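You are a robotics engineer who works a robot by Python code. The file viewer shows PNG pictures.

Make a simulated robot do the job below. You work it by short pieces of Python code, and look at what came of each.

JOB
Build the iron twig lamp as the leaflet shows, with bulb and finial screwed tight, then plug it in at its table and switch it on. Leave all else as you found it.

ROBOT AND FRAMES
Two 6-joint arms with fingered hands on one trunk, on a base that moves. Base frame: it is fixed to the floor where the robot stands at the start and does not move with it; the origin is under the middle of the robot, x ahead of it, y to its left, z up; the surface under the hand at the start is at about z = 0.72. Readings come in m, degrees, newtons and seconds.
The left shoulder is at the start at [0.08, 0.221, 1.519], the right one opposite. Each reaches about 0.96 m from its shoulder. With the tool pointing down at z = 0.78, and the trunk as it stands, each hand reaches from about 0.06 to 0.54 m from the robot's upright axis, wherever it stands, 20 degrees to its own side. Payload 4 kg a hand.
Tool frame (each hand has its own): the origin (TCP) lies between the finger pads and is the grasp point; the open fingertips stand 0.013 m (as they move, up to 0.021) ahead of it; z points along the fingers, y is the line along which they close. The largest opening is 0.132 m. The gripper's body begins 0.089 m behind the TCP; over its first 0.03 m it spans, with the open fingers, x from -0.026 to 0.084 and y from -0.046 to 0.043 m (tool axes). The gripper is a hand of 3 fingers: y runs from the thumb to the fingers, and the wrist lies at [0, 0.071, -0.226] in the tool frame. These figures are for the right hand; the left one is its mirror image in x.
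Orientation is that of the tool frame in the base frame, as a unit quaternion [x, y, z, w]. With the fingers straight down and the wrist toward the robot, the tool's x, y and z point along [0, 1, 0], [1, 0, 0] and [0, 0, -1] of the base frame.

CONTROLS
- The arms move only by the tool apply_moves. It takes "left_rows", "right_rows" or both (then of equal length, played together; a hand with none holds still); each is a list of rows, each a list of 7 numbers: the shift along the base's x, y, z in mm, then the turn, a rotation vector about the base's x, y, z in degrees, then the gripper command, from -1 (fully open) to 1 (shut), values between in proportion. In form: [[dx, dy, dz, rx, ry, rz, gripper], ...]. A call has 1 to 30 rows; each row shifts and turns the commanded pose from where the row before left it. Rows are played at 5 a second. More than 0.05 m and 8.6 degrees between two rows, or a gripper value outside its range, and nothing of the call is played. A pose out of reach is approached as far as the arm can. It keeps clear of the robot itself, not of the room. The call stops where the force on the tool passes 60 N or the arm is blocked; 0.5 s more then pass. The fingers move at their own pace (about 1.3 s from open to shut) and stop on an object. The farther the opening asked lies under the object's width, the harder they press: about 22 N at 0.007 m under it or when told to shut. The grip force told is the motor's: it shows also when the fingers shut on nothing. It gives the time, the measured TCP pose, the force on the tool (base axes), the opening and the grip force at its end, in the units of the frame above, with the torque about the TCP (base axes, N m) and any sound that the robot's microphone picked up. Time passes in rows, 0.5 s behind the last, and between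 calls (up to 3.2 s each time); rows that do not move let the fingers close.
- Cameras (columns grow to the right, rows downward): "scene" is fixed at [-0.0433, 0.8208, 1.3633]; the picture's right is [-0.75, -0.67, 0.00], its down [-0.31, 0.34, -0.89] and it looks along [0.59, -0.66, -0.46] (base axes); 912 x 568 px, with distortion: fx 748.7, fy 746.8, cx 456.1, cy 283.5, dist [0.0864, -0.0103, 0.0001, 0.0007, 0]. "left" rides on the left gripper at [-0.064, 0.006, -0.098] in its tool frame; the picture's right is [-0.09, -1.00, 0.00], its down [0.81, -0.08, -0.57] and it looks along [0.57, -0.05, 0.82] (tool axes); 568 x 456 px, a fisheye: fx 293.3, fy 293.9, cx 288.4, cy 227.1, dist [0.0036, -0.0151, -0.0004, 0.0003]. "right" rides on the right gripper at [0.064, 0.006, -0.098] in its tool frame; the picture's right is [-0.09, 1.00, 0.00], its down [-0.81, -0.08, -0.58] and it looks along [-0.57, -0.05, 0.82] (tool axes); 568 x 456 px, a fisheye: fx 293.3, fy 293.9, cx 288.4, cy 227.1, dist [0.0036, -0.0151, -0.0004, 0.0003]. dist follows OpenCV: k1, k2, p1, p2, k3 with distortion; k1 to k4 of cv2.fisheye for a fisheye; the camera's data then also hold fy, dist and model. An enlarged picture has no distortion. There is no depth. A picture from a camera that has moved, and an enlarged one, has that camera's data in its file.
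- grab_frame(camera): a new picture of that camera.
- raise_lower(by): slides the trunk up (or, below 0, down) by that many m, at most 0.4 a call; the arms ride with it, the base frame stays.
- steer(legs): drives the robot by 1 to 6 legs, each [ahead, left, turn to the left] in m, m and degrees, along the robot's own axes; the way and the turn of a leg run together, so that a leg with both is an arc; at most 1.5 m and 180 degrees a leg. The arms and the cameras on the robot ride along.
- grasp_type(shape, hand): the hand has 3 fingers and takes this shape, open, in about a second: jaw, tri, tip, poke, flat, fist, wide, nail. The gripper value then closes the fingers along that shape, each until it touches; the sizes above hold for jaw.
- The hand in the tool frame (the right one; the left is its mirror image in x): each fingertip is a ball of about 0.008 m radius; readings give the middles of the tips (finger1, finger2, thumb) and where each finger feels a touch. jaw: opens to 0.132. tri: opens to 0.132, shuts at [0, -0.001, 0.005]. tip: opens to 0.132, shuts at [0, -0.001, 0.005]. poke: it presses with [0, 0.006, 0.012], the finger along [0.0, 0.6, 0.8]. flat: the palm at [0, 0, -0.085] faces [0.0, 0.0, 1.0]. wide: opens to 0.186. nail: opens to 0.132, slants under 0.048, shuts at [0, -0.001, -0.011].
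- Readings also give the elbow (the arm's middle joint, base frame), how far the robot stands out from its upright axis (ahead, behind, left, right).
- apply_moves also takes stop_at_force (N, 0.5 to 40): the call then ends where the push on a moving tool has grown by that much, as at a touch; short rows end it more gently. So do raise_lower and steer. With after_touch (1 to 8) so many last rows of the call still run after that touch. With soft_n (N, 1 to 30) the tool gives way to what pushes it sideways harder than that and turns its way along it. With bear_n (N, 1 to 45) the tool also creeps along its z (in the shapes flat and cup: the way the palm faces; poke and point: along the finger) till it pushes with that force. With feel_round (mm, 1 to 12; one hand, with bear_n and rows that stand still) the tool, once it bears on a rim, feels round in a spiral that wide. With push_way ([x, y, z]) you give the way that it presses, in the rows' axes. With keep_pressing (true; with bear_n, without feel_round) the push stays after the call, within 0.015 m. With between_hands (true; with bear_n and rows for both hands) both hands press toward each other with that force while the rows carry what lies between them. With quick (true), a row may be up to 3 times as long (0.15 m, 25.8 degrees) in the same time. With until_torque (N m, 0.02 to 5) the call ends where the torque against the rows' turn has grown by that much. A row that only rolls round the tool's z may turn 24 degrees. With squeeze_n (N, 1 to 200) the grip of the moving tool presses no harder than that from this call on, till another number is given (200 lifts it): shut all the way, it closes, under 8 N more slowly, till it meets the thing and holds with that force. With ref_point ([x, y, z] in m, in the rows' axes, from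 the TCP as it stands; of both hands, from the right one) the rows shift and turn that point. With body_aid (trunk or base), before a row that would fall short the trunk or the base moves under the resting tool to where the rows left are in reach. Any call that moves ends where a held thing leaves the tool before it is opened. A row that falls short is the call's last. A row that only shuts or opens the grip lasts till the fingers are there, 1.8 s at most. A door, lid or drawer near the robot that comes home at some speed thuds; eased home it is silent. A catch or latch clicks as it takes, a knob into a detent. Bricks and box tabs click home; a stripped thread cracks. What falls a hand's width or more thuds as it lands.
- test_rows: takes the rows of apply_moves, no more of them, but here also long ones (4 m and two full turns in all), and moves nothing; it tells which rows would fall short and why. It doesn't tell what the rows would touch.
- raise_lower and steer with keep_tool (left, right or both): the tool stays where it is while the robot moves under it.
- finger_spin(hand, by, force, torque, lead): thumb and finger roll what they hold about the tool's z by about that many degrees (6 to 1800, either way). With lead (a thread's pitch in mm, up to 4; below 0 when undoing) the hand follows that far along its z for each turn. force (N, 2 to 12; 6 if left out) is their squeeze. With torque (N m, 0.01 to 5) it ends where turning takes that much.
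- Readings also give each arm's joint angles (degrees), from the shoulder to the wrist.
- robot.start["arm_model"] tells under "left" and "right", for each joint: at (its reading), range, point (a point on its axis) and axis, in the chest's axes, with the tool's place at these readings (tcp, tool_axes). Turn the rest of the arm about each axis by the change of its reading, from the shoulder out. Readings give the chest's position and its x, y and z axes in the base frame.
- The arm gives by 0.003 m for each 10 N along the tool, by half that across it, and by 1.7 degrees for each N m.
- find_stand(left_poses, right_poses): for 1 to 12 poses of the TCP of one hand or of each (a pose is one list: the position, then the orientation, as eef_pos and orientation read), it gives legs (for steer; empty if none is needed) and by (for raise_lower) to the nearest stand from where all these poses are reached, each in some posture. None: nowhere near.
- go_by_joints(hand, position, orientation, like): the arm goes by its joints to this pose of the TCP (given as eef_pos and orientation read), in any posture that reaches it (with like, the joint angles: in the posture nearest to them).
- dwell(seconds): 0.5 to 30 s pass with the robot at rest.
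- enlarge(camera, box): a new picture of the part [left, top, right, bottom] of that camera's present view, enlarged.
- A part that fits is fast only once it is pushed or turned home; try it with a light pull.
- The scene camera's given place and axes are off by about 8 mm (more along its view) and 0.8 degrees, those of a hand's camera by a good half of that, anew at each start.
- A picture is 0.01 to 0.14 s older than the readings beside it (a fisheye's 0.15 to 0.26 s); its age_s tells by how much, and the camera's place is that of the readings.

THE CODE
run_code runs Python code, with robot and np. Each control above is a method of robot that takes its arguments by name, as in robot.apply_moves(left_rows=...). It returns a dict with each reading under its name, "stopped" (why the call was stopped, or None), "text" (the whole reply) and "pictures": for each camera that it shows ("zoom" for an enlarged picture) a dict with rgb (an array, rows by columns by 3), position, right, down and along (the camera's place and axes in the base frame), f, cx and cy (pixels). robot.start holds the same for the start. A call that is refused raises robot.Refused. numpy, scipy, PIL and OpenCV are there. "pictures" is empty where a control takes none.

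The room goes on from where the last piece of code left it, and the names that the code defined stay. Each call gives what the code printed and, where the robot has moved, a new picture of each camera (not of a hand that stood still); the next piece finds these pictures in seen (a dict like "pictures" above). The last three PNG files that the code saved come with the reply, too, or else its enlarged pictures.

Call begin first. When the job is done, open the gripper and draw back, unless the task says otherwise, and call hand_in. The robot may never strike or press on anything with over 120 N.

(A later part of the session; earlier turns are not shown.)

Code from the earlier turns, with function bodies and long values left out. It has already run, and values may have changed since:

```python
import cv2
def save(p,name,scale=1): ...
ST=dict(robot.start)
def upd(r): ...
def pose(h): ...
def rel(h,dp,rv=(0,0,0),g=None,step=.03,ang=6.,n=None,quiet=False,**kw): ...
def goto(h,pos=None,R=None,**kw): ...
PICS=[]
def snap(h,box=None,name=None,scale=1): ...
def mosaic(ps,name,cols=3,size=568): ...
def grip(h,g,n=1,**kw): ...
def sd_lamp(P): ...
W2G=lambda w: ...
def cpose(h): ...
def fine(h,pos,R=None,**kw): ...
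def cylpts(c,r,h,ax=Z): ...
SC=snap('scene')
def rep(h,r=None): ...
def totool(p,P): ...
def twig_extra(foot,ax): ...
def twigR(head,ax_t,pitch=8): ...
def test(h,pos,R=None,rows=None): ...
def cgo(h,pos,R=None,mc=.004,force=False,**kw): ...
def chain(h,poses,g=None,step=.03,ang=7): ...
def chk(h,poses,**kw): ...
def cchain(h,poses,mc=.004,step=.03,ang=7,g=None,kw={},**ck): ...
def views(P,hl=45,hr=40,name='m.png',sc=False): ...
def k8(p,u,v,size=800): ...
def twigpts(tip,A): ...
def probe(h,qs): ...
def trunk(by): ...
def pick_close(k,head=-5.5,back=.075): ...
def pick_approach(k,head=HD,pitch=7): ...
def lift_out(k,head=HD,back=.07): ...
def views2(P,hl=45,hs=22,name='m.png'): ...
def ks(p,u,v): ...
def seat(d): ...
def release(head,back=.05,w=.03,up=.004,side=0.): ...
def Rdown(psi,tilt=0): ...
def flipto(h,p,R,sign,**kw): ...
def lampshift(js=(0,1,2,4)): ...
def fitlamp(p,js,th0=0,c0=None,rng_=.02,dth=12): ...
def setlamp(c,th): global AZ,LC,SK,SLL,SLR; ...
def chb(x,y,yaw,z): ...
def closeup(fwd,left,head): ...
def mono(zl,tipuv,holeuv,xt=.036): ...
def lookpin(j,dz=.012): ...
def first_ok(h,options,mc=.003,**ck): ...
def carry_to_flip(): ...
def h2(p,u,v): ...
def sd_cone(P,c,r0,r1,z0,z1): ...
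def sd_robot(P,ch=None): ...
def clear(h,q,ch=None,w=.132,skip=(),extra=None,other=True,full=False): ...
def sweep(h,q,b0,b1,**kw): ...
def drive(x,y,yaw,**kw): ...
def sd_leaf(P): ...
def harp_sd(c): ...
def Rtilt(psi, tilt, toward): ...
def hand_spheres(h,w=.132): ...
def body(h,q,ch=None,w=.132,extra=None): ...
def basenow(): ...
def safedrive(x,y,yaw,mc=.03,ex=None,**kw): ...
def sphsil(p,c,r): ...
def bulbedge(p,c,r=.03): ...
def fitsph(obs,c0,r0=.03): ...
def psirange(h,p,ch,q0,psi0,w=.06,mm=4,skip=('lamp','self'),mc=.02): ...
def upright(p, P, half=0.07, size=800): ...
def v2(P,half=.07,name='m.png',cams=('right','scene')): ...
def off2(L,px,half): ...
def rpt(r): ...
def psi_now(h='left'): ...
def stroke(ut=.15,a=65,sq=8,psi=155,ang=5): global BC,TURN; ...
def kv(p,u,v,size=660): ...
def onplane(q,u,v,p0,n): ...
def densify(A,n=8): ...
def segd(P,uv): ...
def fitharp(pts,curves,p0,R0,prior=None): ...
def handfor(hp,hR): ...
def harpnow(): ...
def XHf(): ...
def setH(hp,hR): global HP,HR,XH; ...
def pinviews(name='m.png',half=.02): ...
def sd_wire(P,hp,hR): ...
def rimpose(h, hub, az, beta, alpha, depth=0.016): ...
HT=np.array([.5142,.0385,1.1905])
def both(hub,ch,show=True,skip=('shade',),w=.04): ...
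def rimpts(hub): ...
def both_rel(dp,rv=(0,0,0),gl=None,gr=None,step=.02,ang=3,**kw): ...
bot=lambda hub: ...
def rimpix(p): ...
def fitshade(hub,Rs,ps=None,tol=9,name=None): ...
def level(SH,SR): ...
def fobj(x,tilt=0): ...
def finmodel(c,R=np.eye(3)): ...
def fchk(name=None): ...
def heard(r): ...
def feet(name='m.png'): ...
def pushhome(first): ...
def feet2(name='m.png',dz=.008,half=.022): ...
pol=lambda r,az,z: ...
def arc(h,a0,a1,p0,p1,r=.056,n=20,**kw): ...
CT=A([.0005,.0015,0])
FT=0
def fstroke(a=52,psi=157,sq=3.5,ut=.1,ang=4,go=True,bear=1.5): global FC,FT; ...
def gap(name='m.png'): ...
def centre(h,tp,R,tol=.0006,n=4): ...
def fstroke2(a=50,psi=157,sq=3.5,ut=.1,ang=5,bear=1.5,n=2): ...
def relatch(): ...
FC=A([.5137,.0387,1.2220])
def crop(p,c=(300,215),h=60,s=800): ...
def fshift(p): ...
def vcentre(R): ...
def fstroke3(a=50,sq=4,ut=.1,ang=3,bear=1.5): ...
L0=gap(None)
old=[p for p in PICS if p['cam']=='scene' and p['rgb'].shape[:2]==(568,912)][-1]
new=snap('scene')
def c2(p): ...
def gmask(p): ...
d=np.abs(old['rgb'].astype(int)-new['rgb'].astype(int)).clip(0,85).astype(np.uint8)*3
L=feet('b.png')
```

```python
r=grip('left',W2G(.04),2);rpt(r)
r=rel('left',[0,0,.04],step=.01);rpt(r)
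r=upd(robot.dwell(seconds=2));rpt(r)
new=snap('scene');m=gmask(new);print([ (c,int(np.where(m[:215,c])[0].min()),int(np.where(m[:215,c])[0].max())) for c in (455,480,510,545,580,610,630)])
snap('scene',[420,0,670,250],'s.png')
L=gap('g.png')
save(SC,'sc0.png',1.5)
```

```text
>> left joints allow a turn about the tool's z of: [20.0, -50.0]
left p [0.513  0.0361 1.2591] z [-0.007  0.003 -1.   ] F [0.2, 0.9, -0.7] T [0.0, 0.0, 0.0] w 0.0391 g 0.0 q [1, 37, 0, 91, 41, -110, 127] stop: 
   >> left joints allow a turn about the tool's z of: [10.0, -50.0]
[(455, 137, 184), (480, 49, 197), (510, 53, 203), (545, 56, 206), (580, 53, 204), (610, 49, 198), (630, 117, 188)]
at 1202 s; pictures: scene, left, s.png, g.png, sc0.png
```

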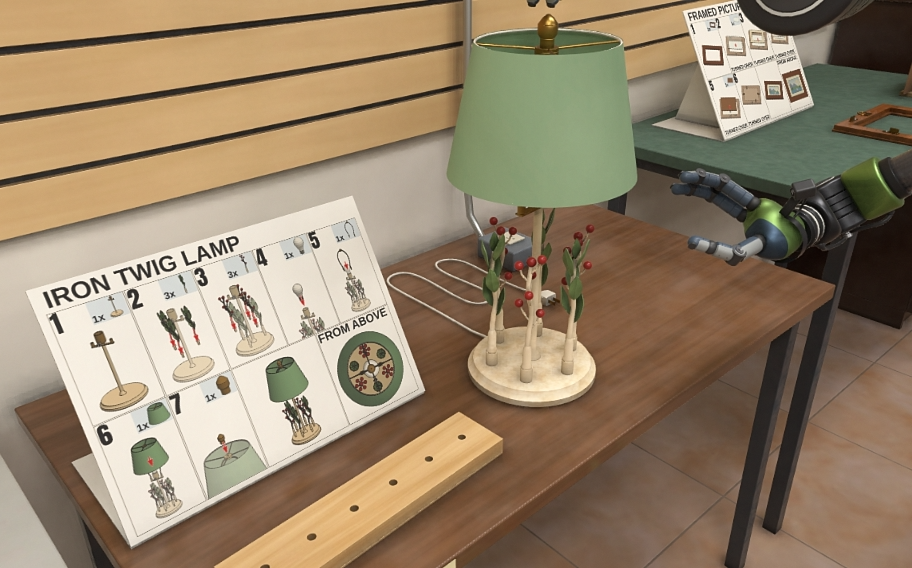

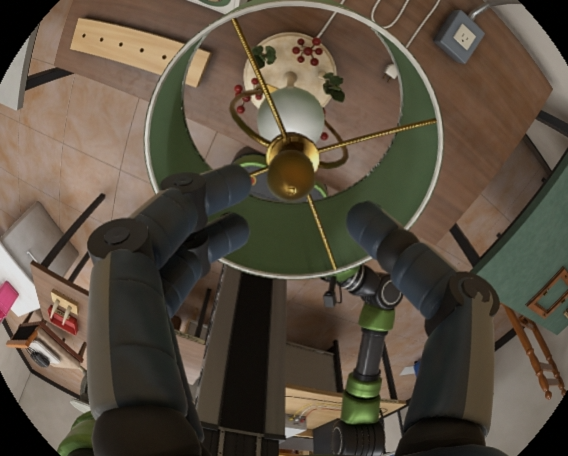

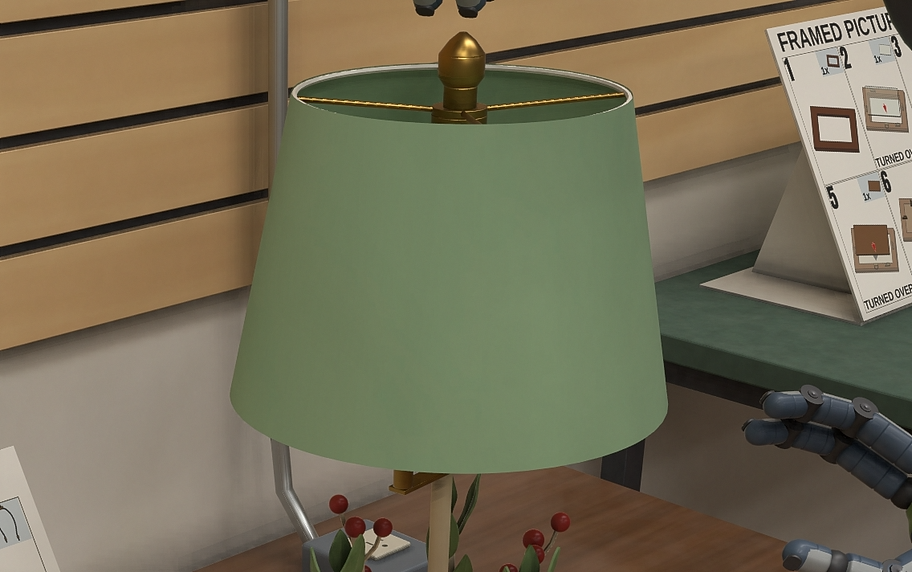

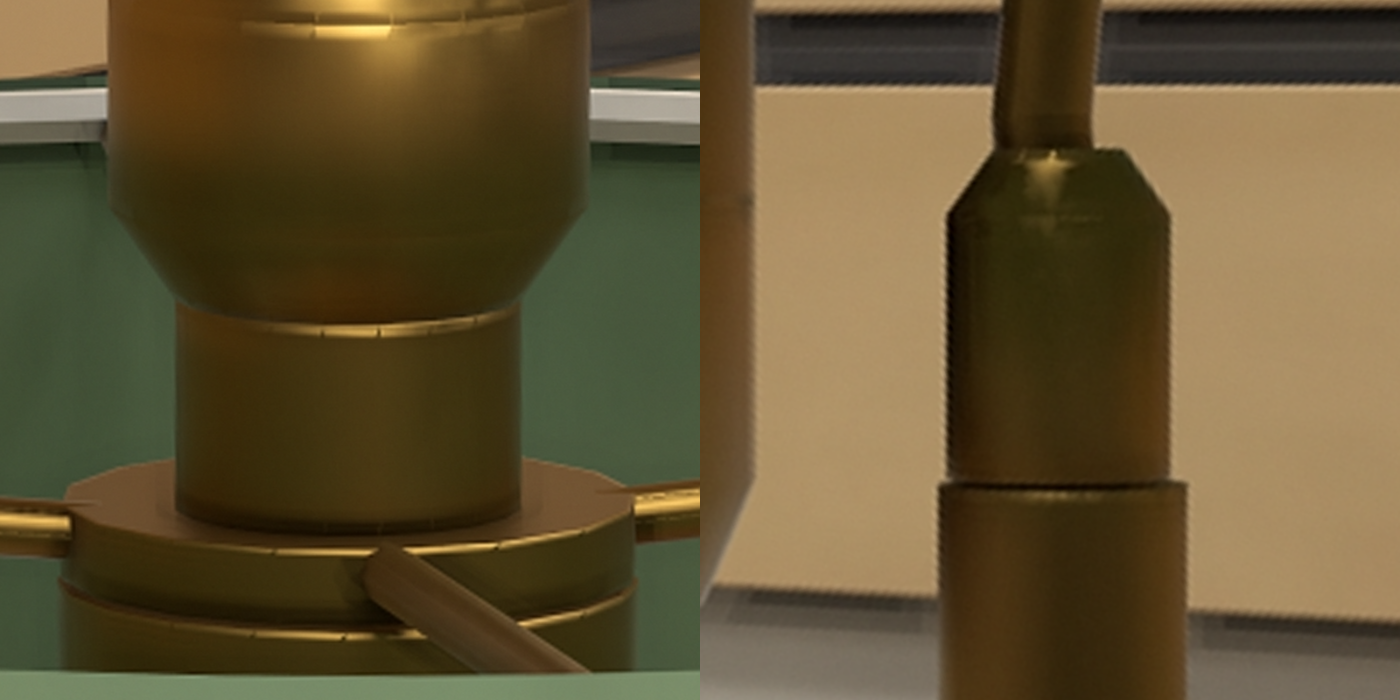

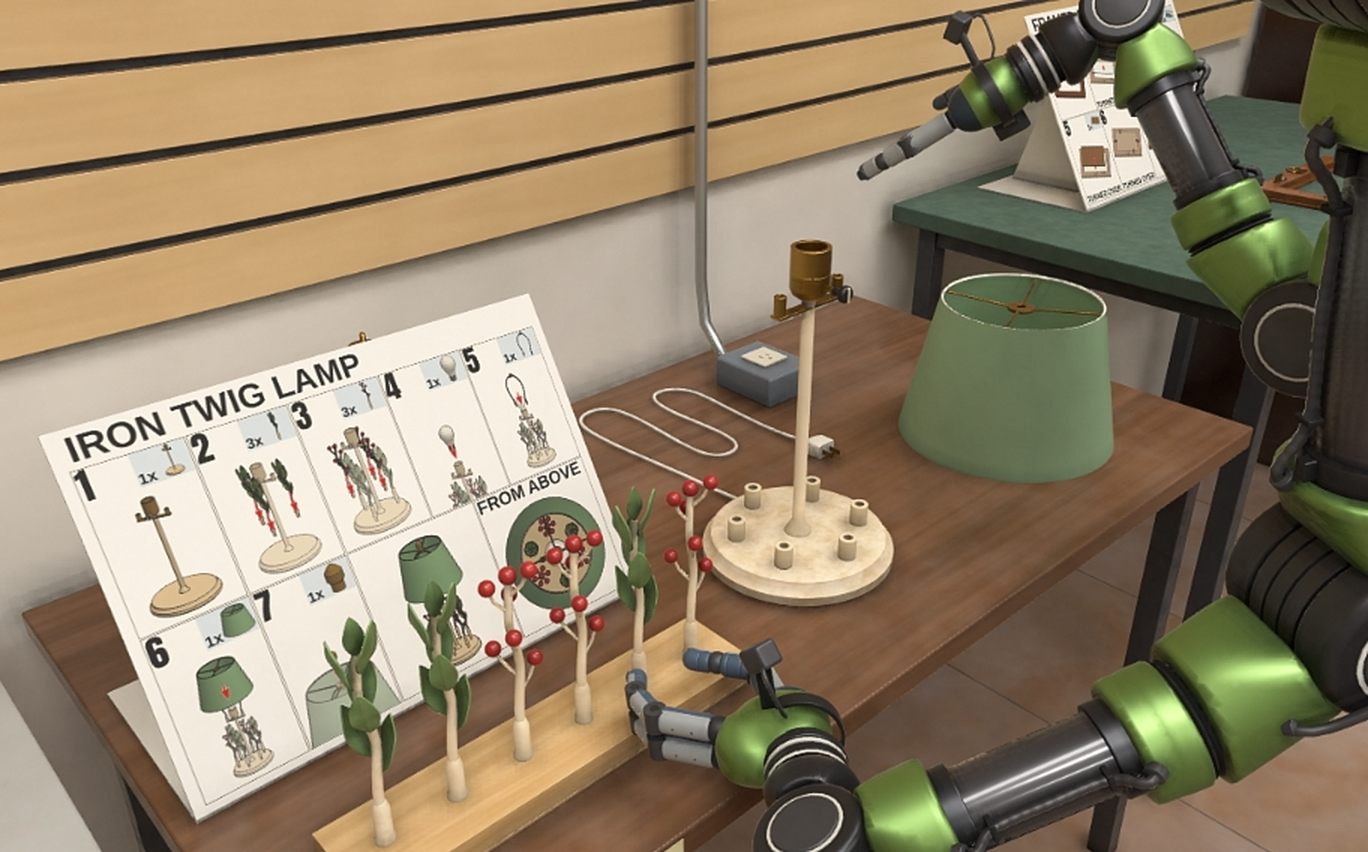

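```python
def shadeb():
    m=gmask(snap('scene'));return [int(np.where(m[:215,c])[0].max()) for c in (480,545,610)]
R=Rdown(157)
r=goto('left',FC-R@CT+[0,0,.036],R,step=.01,quiet=True);r=fine('left',FC-R@CT+[0,0,.030],R,quiet=True)
r=rel('left',[0,0,-.029],step=.005,stop_at_force=2);rpt(r)
r=grip('left',W2G(.032),1);centre('left',FC-R@CT+[0,.0005,-.001],R,n=1);ok=vcentre(R);print(ok,shadeb())
if ok:
    r=grip('left',1,2,squeeze_n=2.5,soft_n=1);print(heard(r))
    for i in range(4):
        r,H=fstroke(a=12,sq=8,ut=.12,ang=2,go=False,bear=1.5);print(shadeb())
        if r['stopped'] or abs(ST['left_torque'][2])>.1:break
L=gap()
```

```text
left p [0.5147 0.0381 1.2192] z [ 0.001  0.006 -1.   ] F [0.0, 0.0, -0.1] T [0.01, -0.01, 0.02] w 0.0391 g 0.1 q [-4, 28, 0, 100, 12, -90, 164] stop: 
   >> left joints allow a turn about the tool's z of: [70.0, 0.0]
   shift [-2.875 -2.375] 0.96 d [-1.2  1.5  0. ] dz 0.4
   shift [-0.5  4. ] 0.98 d [2.  0.5 0. ] dz -0.0
   shift [ 2.625 -1.25 ] 0.96 d [-0.6 -0.8  0. ] dz -0.3
True [197, 206, 198]
[]
turn 11.1 tot 1411 p0 [0.5146, 0.039, 1.2184] F0 [1.4, -1.2, 0.7] F [0.0, -0.5, 1.9] Tz 0.08 p [0.5134, 0.0377, 1.2181] z [0.001 0.003] w 0.0182 [] 
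[195, 204, 197]
turn 12.1 tot 1423 p0 [0.5134, 0.0377, 1.2181] F0 [1.6, -1.0, 1.5] F [-0.3, 0.5, 2.1] Tz 0.05 p [0.5131, 0.0374, 1.218] z [ 0.003 -0.007] w 0.0182 [] 
[191, 200, 193]
turn 11.7 tot 1435 p0 [0.513, 0.0375, 1.218] F0 [-0.2, -0.3, 2.3] F [0.7, -0.1, 2.2] Tz 0.06 p [0.5116, 0.0367, 1.2186] z [-0.001 -0.002] w 0.0182 [] 
[189, 198, 191]
turn 11.7 tot 1447 p0 [0.5117, 0.0366, 1.2187] F0 [-2.0, -0.7, 0.6] F [-1.0, 0.2, 3.3] Tz 0.09 p [0.5112, 0.0365, 1.2185] z [-0.003 -0.005] w 0.0182 [] 
[190, 199, 192]
at 1222 s; pictures: scene, left, m.png
```

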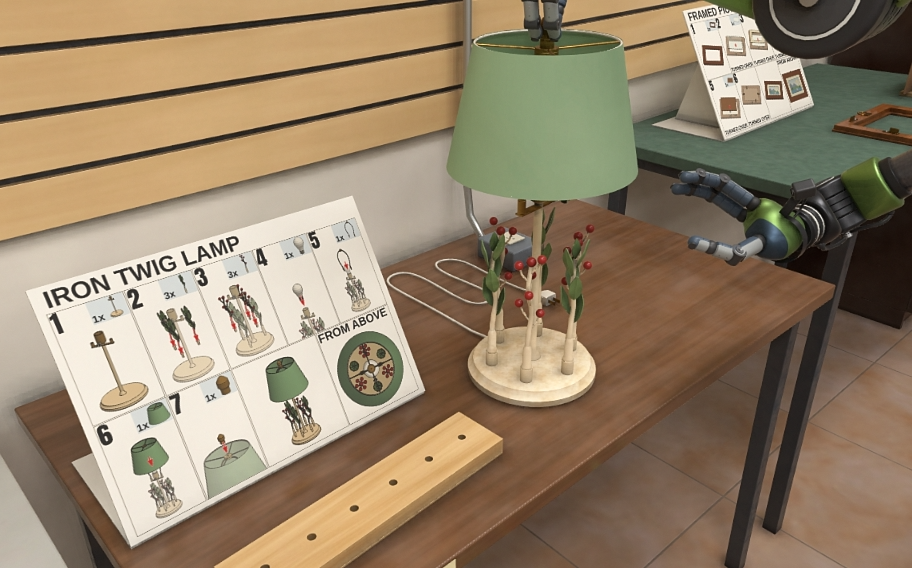

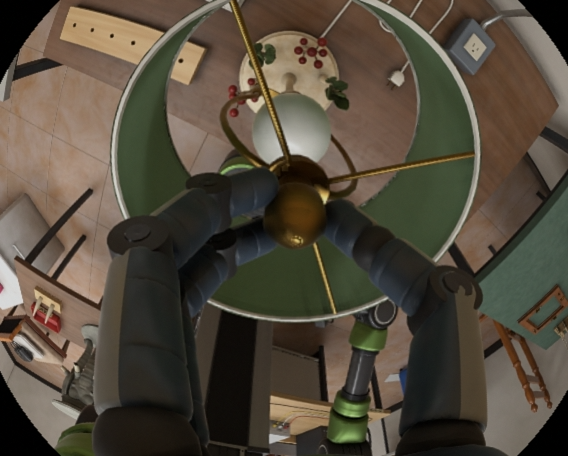

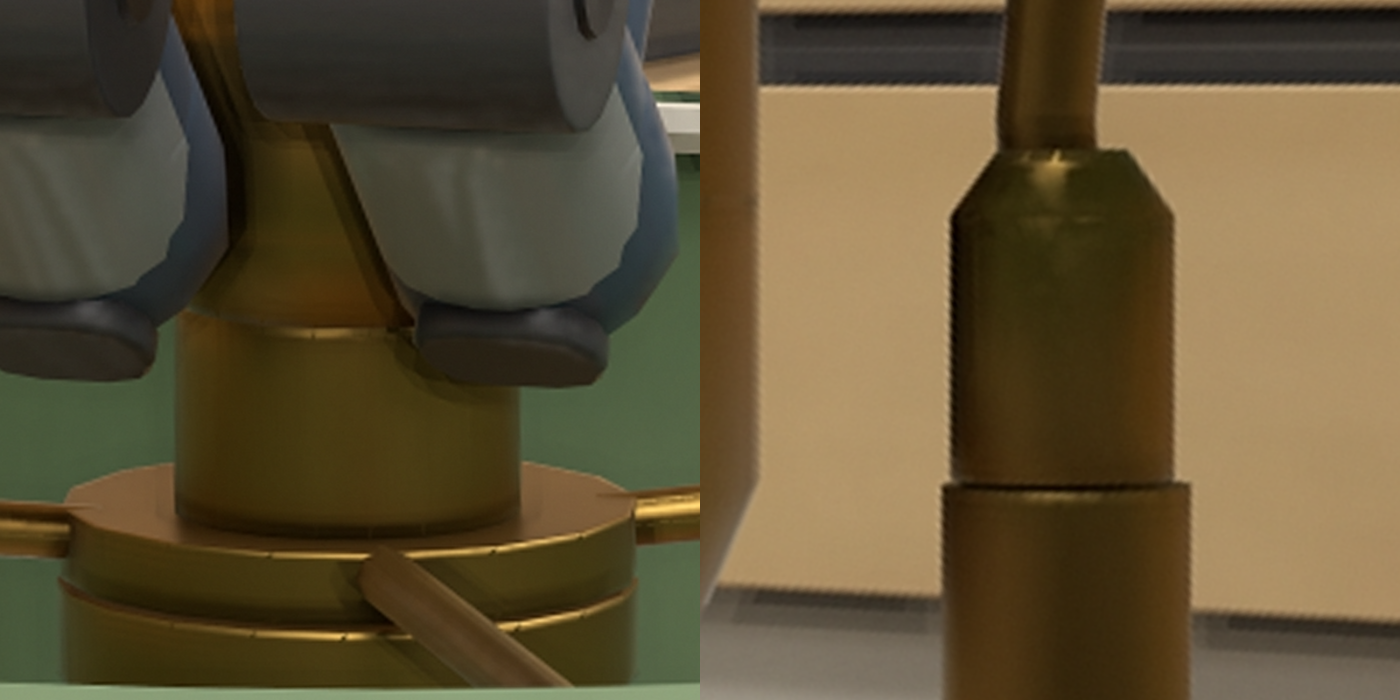

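```python
def fz():
    return v2(HT+[0,0,.009],.0105,None,cams=('scene',))[0]
r=upd(robot.dwell(seconds=2));print(ST['left_contact_force'],ST['left_torque'],shadeb(),heard(r));f0=fz()
r=grip('left',W2G(.032),1);print(ST['left_contact_force'],ST['left_torque'],shadeb(),heard(r));f1=fz()
r=upd(robot.dwell(seconds=3));print(ST['left_contact_force'],ST['left_torque'],shadeb(),heard(r));f2=fz()
mosaic([f0,f1,f2],'m.png',3,660)
```

```text
[-0.7, 0.4, 2.0] [0.03, -0.03, 0.04] [188, 197, 190] []
[0.6, 0.5, -0.5] [0.01, -0.03, -0.03] [194, 204, 196] []
[-0.1, -0.3, 0.4] [0.02, -0.01, 0.0] [194, 204, 196] []
at 1228 s; pictures: scene, left, m.png
```

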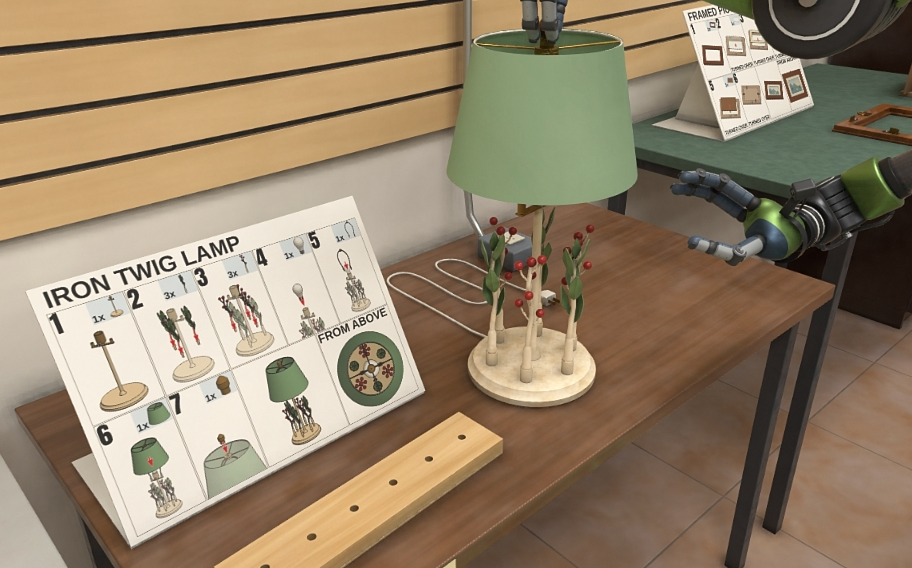

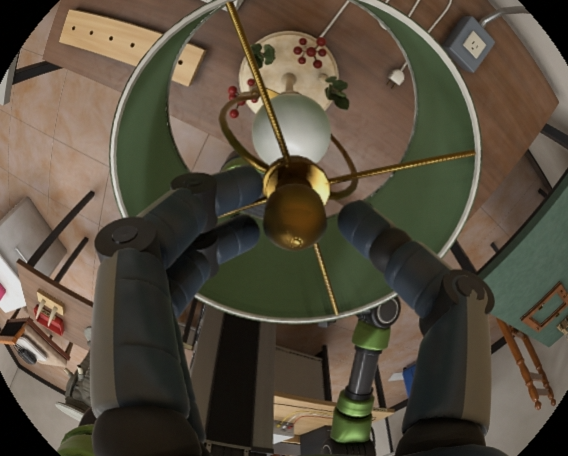

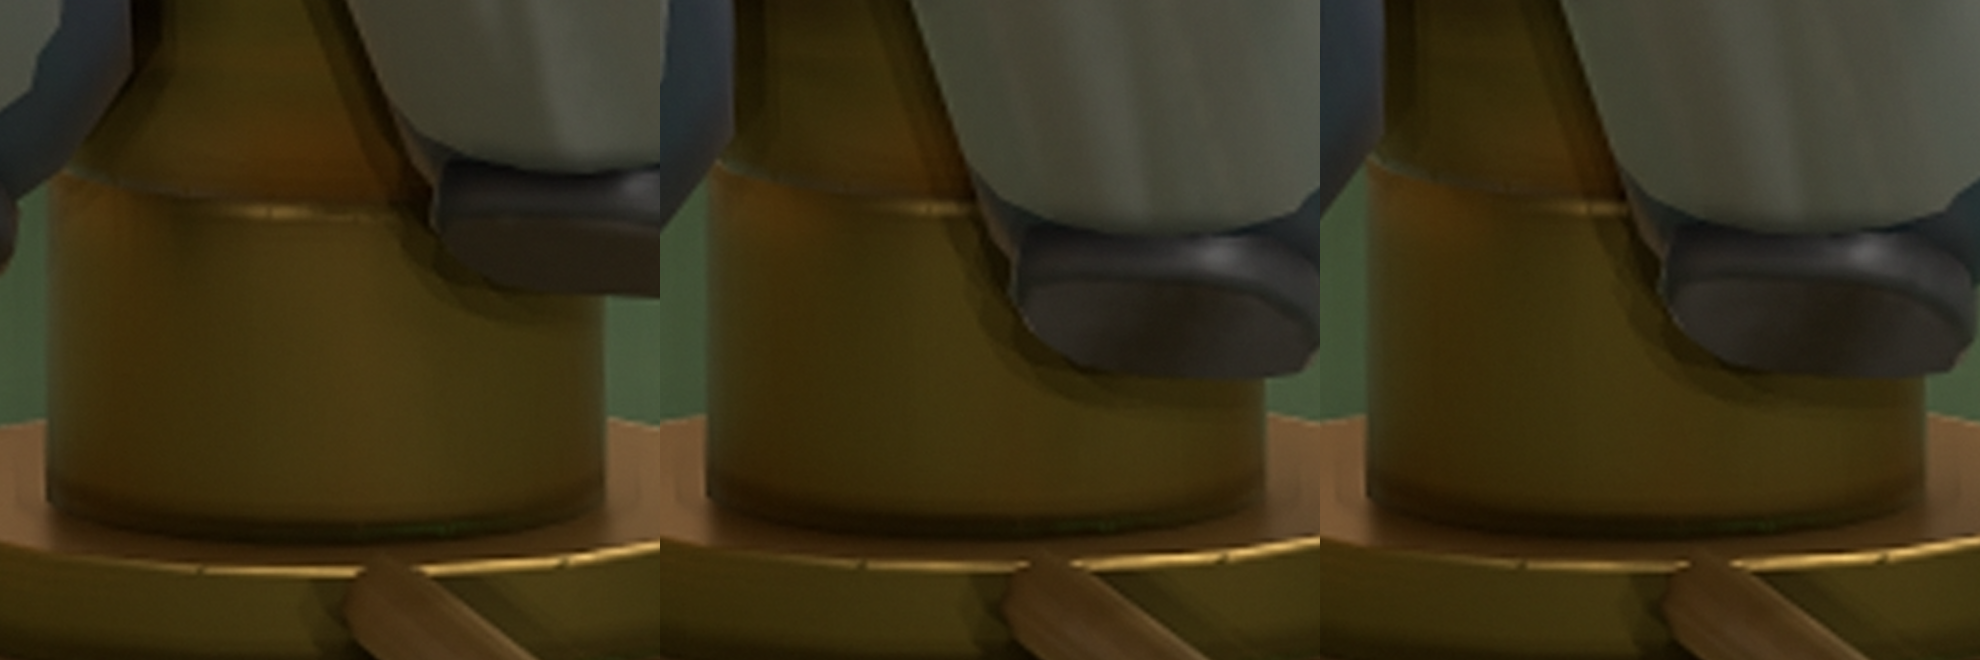

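```python
R=Rdown(157)
centre('left',FC-R@CT+[0,.0005,-.001],R,n=1);ok=vcentre(R);print(ok,shadeb())
def tstep(a=12,sq=10,ut=.15,ang=2):
    global FT
    p0=psi_now()
    r=rel('left',[0,0,0],[0,0,-a],ang=ang,quiet=True,soft_n=1,squeeze_n=sq,until_torque=ut,ref_point=[float(x) for x in pose('left')[1]@CT]);H=heard(r);st=r['stopped']
    d=p0-psi_now();FT+=d;T=ST['left_torque'][2]
    r=upd(robot.dwell(seconds=1));H+=heard(r)
    print('turn',round(d,1),round(FT),'Tz',T,ST['left_torque'][2],'F',ST['left_contact_force'],'p',ST['left_eef_pos'],H,(st or '')[:70],shadeb())
    return st,H
if ok:
    r=grip('left',1,2,squeeze_n=2.5,soft_n=1);print(heard(r));r=grip('left',1,2,squeeze_n=10,soft_n=1);print(heard(r))
    L=[fz()]
    for i in range(4):
        st,H=tstep();L.append(fz())
        if st or abs(ST['left_torque'][2])>.14:break
    mosaic(L,'m.png',3,600)
```

```text
shift [-5.875  1.875] 0.98 d [0.9 2.7 0. ] dz 0.4
   shift [-2.875  1.   ] 0.98 d [0.5 1.5 0. ] dz 1.2
   shift [ 4.125 -1.125] 0.94 d [-0.6 -1.4  0. ] dz -0.6
   shift [ 3.25  -1.125] 0.95 d [-0.6 -1.   0. ] dz 0.8
False [194, 203, 196]
at 1232 s; pictures: scene, left
```

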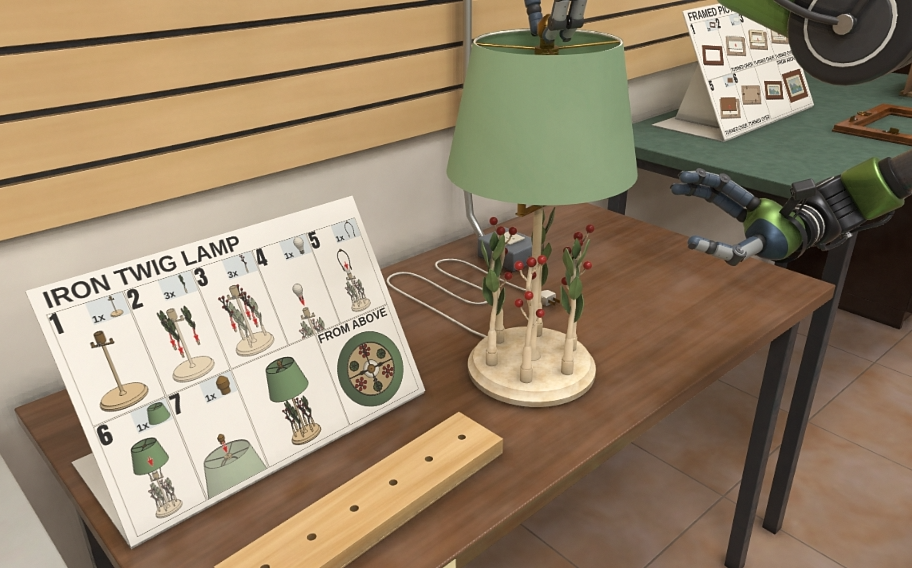

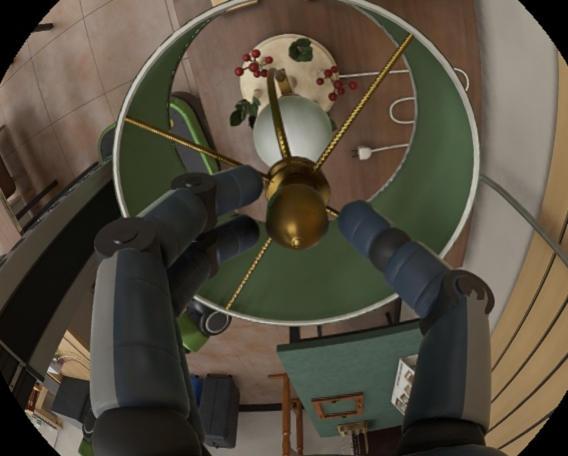

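```python
ok=vcentre(R);print(ok)
if ok:
    r=grip('left',1,2,squeeze_n=2.5,soft_n=1);print(heard(r));r=grip('left',1,2,squeeze_n=10,soft_n=1);print(heard(r))
    L=[fz()]
    for i in range(4):
        st,H=tstep();L.append(fz())
        if st or abs(ST['left_torque'][2])>.14:break
    mosaic(L,'m.png',3,600)
```

```text
shift [1.375 0.5  ] 0.96 d [ 0.3 -0.3  0. ] dz 0.8
True
[]
[]
turn 11.8 1458 Tz 0.09 0.1 F [-0.5, -0.6, 0.0] p [0.5143, 0.0396, 1.2187] ['heard: pop']  [199, 208, 200]
turn 12.1 1470 Tz 0.12 0.1 F [-0.1, -1.0, 0.9] p [0.5148, 0.0378, 1.2183] []  [199, 207, 199]
turn 11.6 1482 Tz 0.08 0.13 F [-1.1, -0.3, -0.8] p [0.515, 0.0377, 1.2184] []  [199, 207, 198]
turn 12.0 1494 Tz 0.16 0.14 F [-0.2, 1.3, 0.5] p [0.5139, 0.0357, 1.2178] []  [199, 207, 199]
at 1246 s; pictures: scene, left, m.png
```

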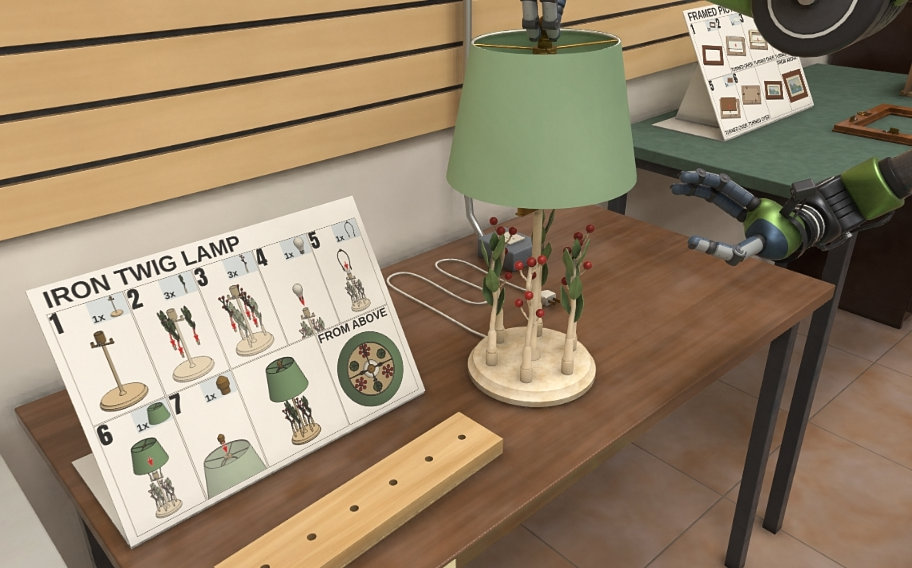

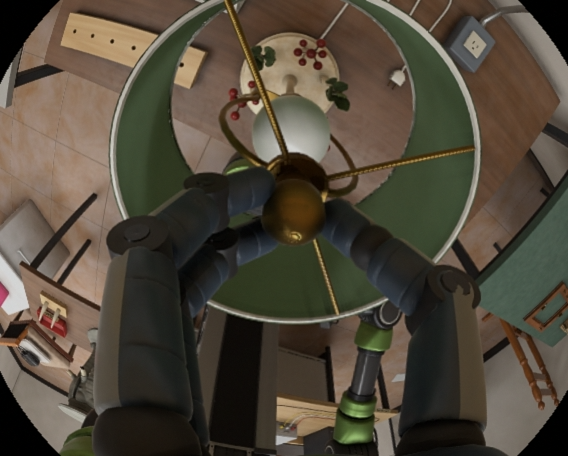

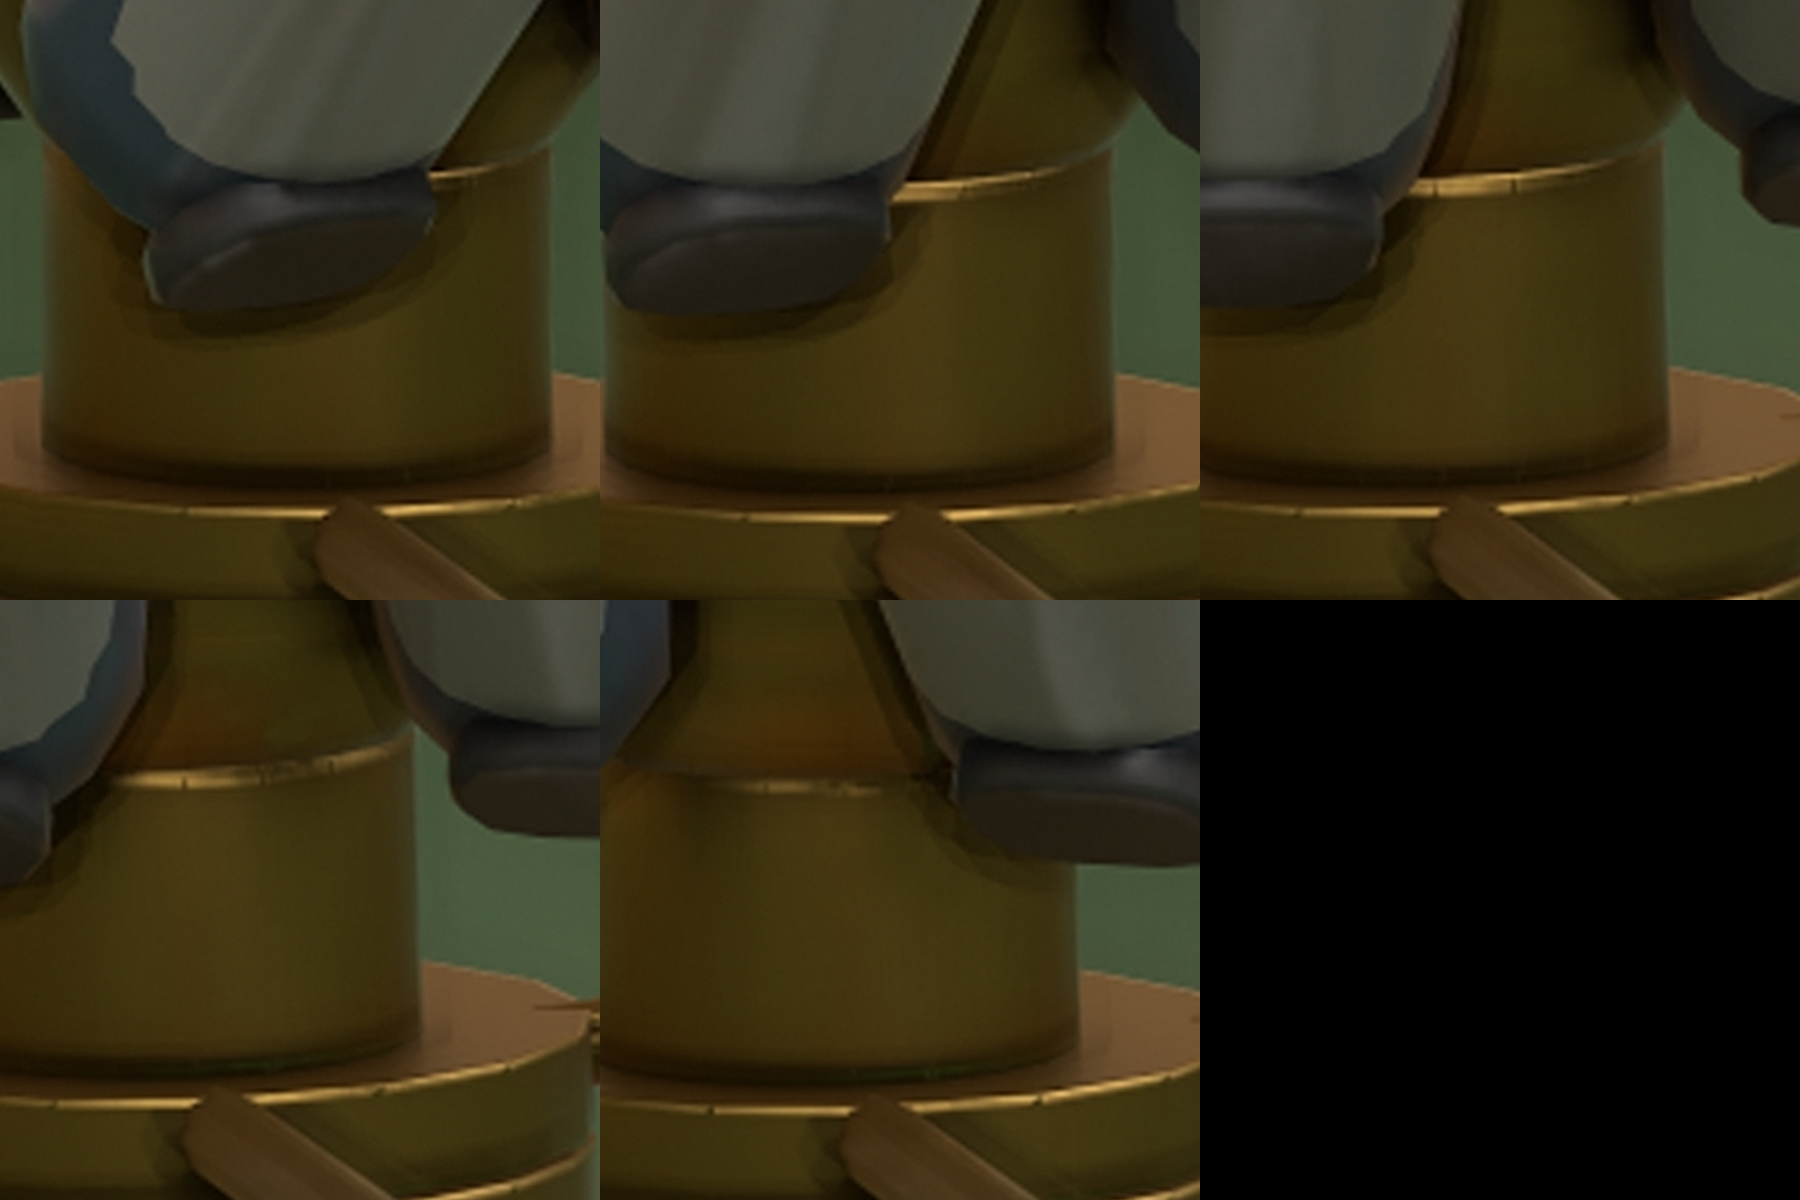

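```python
R=Rdown(157)
r=grip('left',W2G(.032),1);print(heard(r));f0=fz()
h,e=centre('left',FC-R@CT+[0,.0005,-.001],R,n=2);ok=vcentre(R) or vcentre(R);print(ok,h,shadeb())
if ok:
    r=grip('left',1,2,squeeze_n=2.5,soft_n=1);print(heard(r));r=grip('left',1,3,squeeze_n=20,soft_n=1);print(heard(r));rep('left')
    L=[f0]
    for i in range(4):
        st,H=tstep(a=8,sq=20,ut=.25);L.append(fz())
        if abs(ST['left_torque'][2])>.26:break
    mosaic(L,'m.png',3,600)
```

```text
[]
   shift [-0.375  0.   ] 0.96 d [0.  0.5 0. ] dz 1.2
True [] [199, 208, 200]
['heard: snap']
[]
left p [0.514  0.0377 1.2186] z [ 0.  0. -1.] F [0.9, -0.8, -0.7] T [0.02, -0.01, 0.03] w 0.0176 g 17.7 q [-3, 28, 0, 100, 12, -90, 164] stop: 
    > left_touch: [[-0.0075, 0.0112, 0.0051], [0.0082, 0.0111, 0.0029], [0.0003, -0.012, 0.0034]]
turn 7.4 1501 Tz 0.22 0.21 F [0.5, -1.2, 0.6] p [0.5144, 0.0387, 1.2169] []  [197, 206, 199]
turn 7.5 1509 Tz 0.27 0.24 F [-0.3, -2.2, -0.9] p [0.5134, 0.0372, 1.2187] []  [198, 207, 200]
turn 8.4 1517 Tz 0.19 0.2 F [-0.5, -0.2, 0.0] p [0.5136, 0.037, 1.2186] ['heard: pop']  [199, 207, 199]
turn 7.8 1525 Tz 0.23 0.23 F [-0.9, -1.5, -0.5] p [0.5136, 0.0373, 1.2187] []  [200, 207, 199]
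at 1262 s; pictures: scene, left, m.png
```

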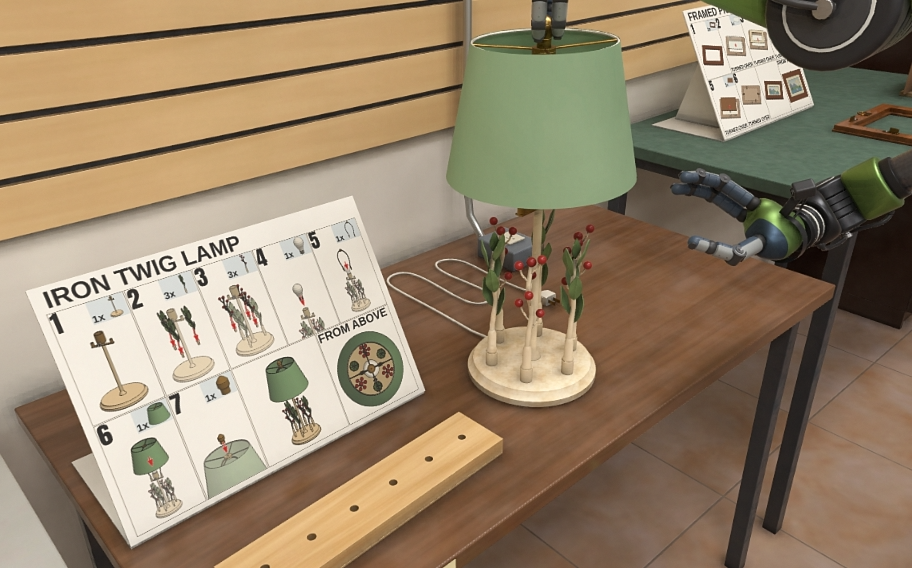

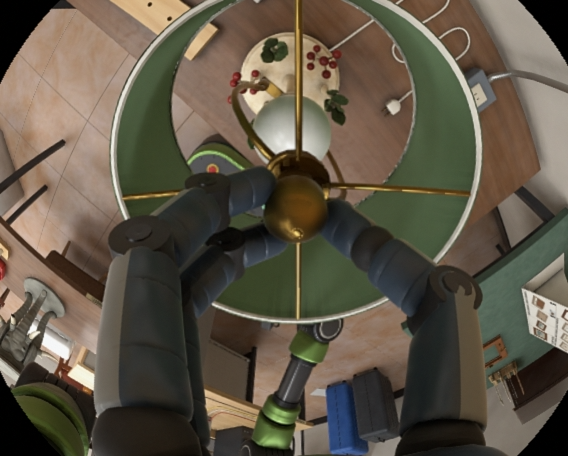

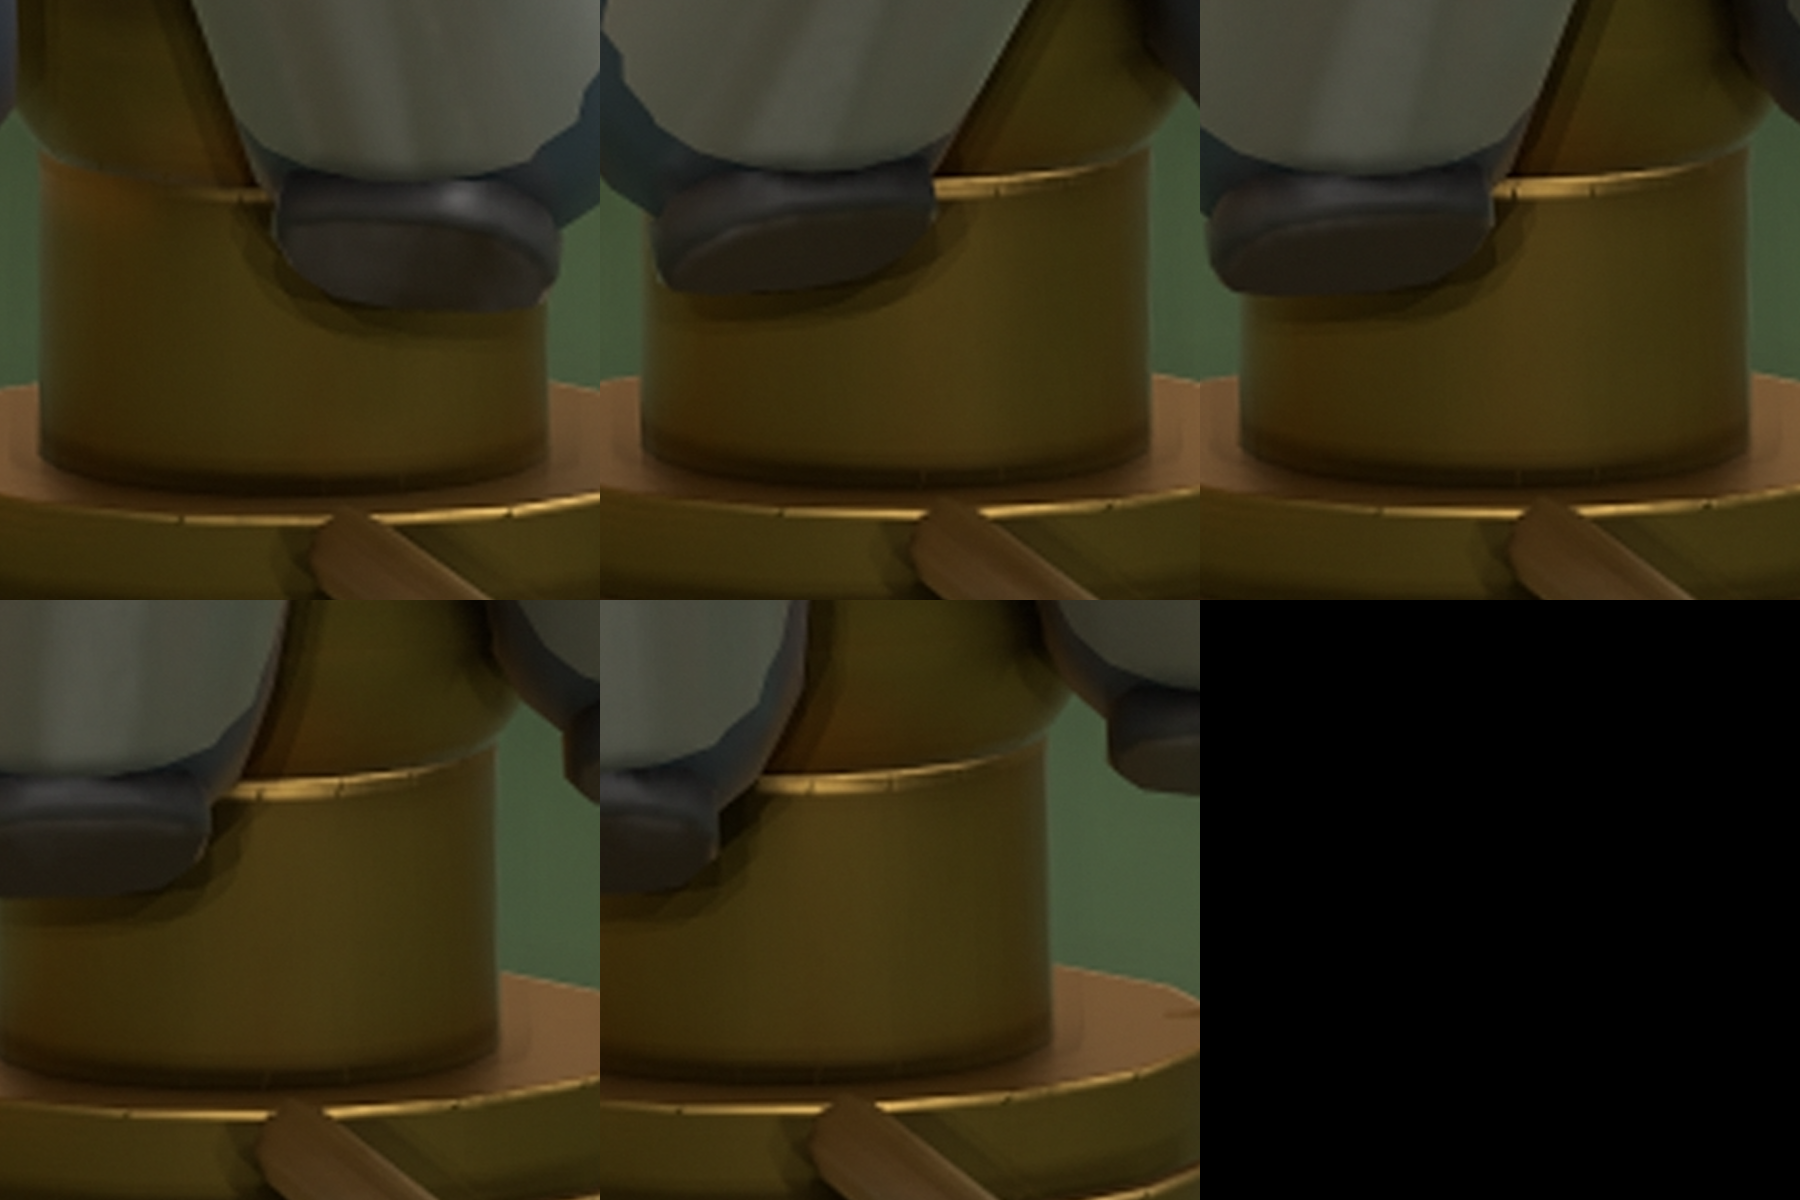

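```python
r=grip('left',W2G(.04),2,squeeze_n=5);rpt(r)
r=rel('left',[0,0,.042],step=.01);rpt(r)
L=gap('g.png')
r=relatch()
L=v2(HT+[0,-.015,.0],.04,'m.png',cams=('scene','left'))
```

```text
>> left joints allow a turn about the tool's z of: [30.0, -40.0]
left p [0.5136 0.0382 1.2622] z [ 0.  0. -1.] F [-0.7, -0.5, -0.5] T [0.0, -0.01, 0.02] w 0.0416 g 0.1 q [0, 35, 0, 97, 33, -103, 141] stop: 
   >> left joints allow a turn about the tool's z of: [30.0, -40.0]
TH [ 0.     -0.0296  0.0032] tp [0.4878 0.0268 1.1917]
left p [0.4882 0.0251 1.2581] z [ 0.003 -0.001 -1.   ] F [-0.4, 0.3, 0.2] T [0.02, 0.04, 0.01] w 0.0416 g 0.0 q [-4, 29, 0, 106, 17, -98, 161] stop: 
   >> left joints allow a turn about the tool's z of: [50.0, -10.0]
left p [0.4856 0.027  1.2523] z [ 0.  0. -1.] F [0.1, -0.1, 0.2] T [-0.02, -0.02, 0.03] w 0.0416 g 0.0 q [-4, 28, 0, 106, 16, -97, 162] stop: 
   >> left joints allow a turn about the tool's z of: [50.0, -10.0]
left p [0.4849 0.0265 1.2037] z [ 0.  0. -1.] F [0.5, 0.4, 0.1] T [-0.02, 0.01, 0.01] w 0.0416 g 0.1 q [-4, 24, 0, 104, 16, -91, 160] stop: 
   >> left joints allow a turn about the tool's z of: [60.0, -10.0]
left p [0.4881 0.0262 1.2013] z [-0.002 -0.001 -1.   ] F [-0.4, 0.2, -0.3] T [0.0, 0.06, 0.0] w 0.0416 g 0.1 q [-4, 24, 0, 103, 17, -90, 159] stop: 
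   >> left joints allow a turn about the tool's z of: [60.0, -10.0]
at 1270 s; pictures: scene, left, g.png, m.png
```

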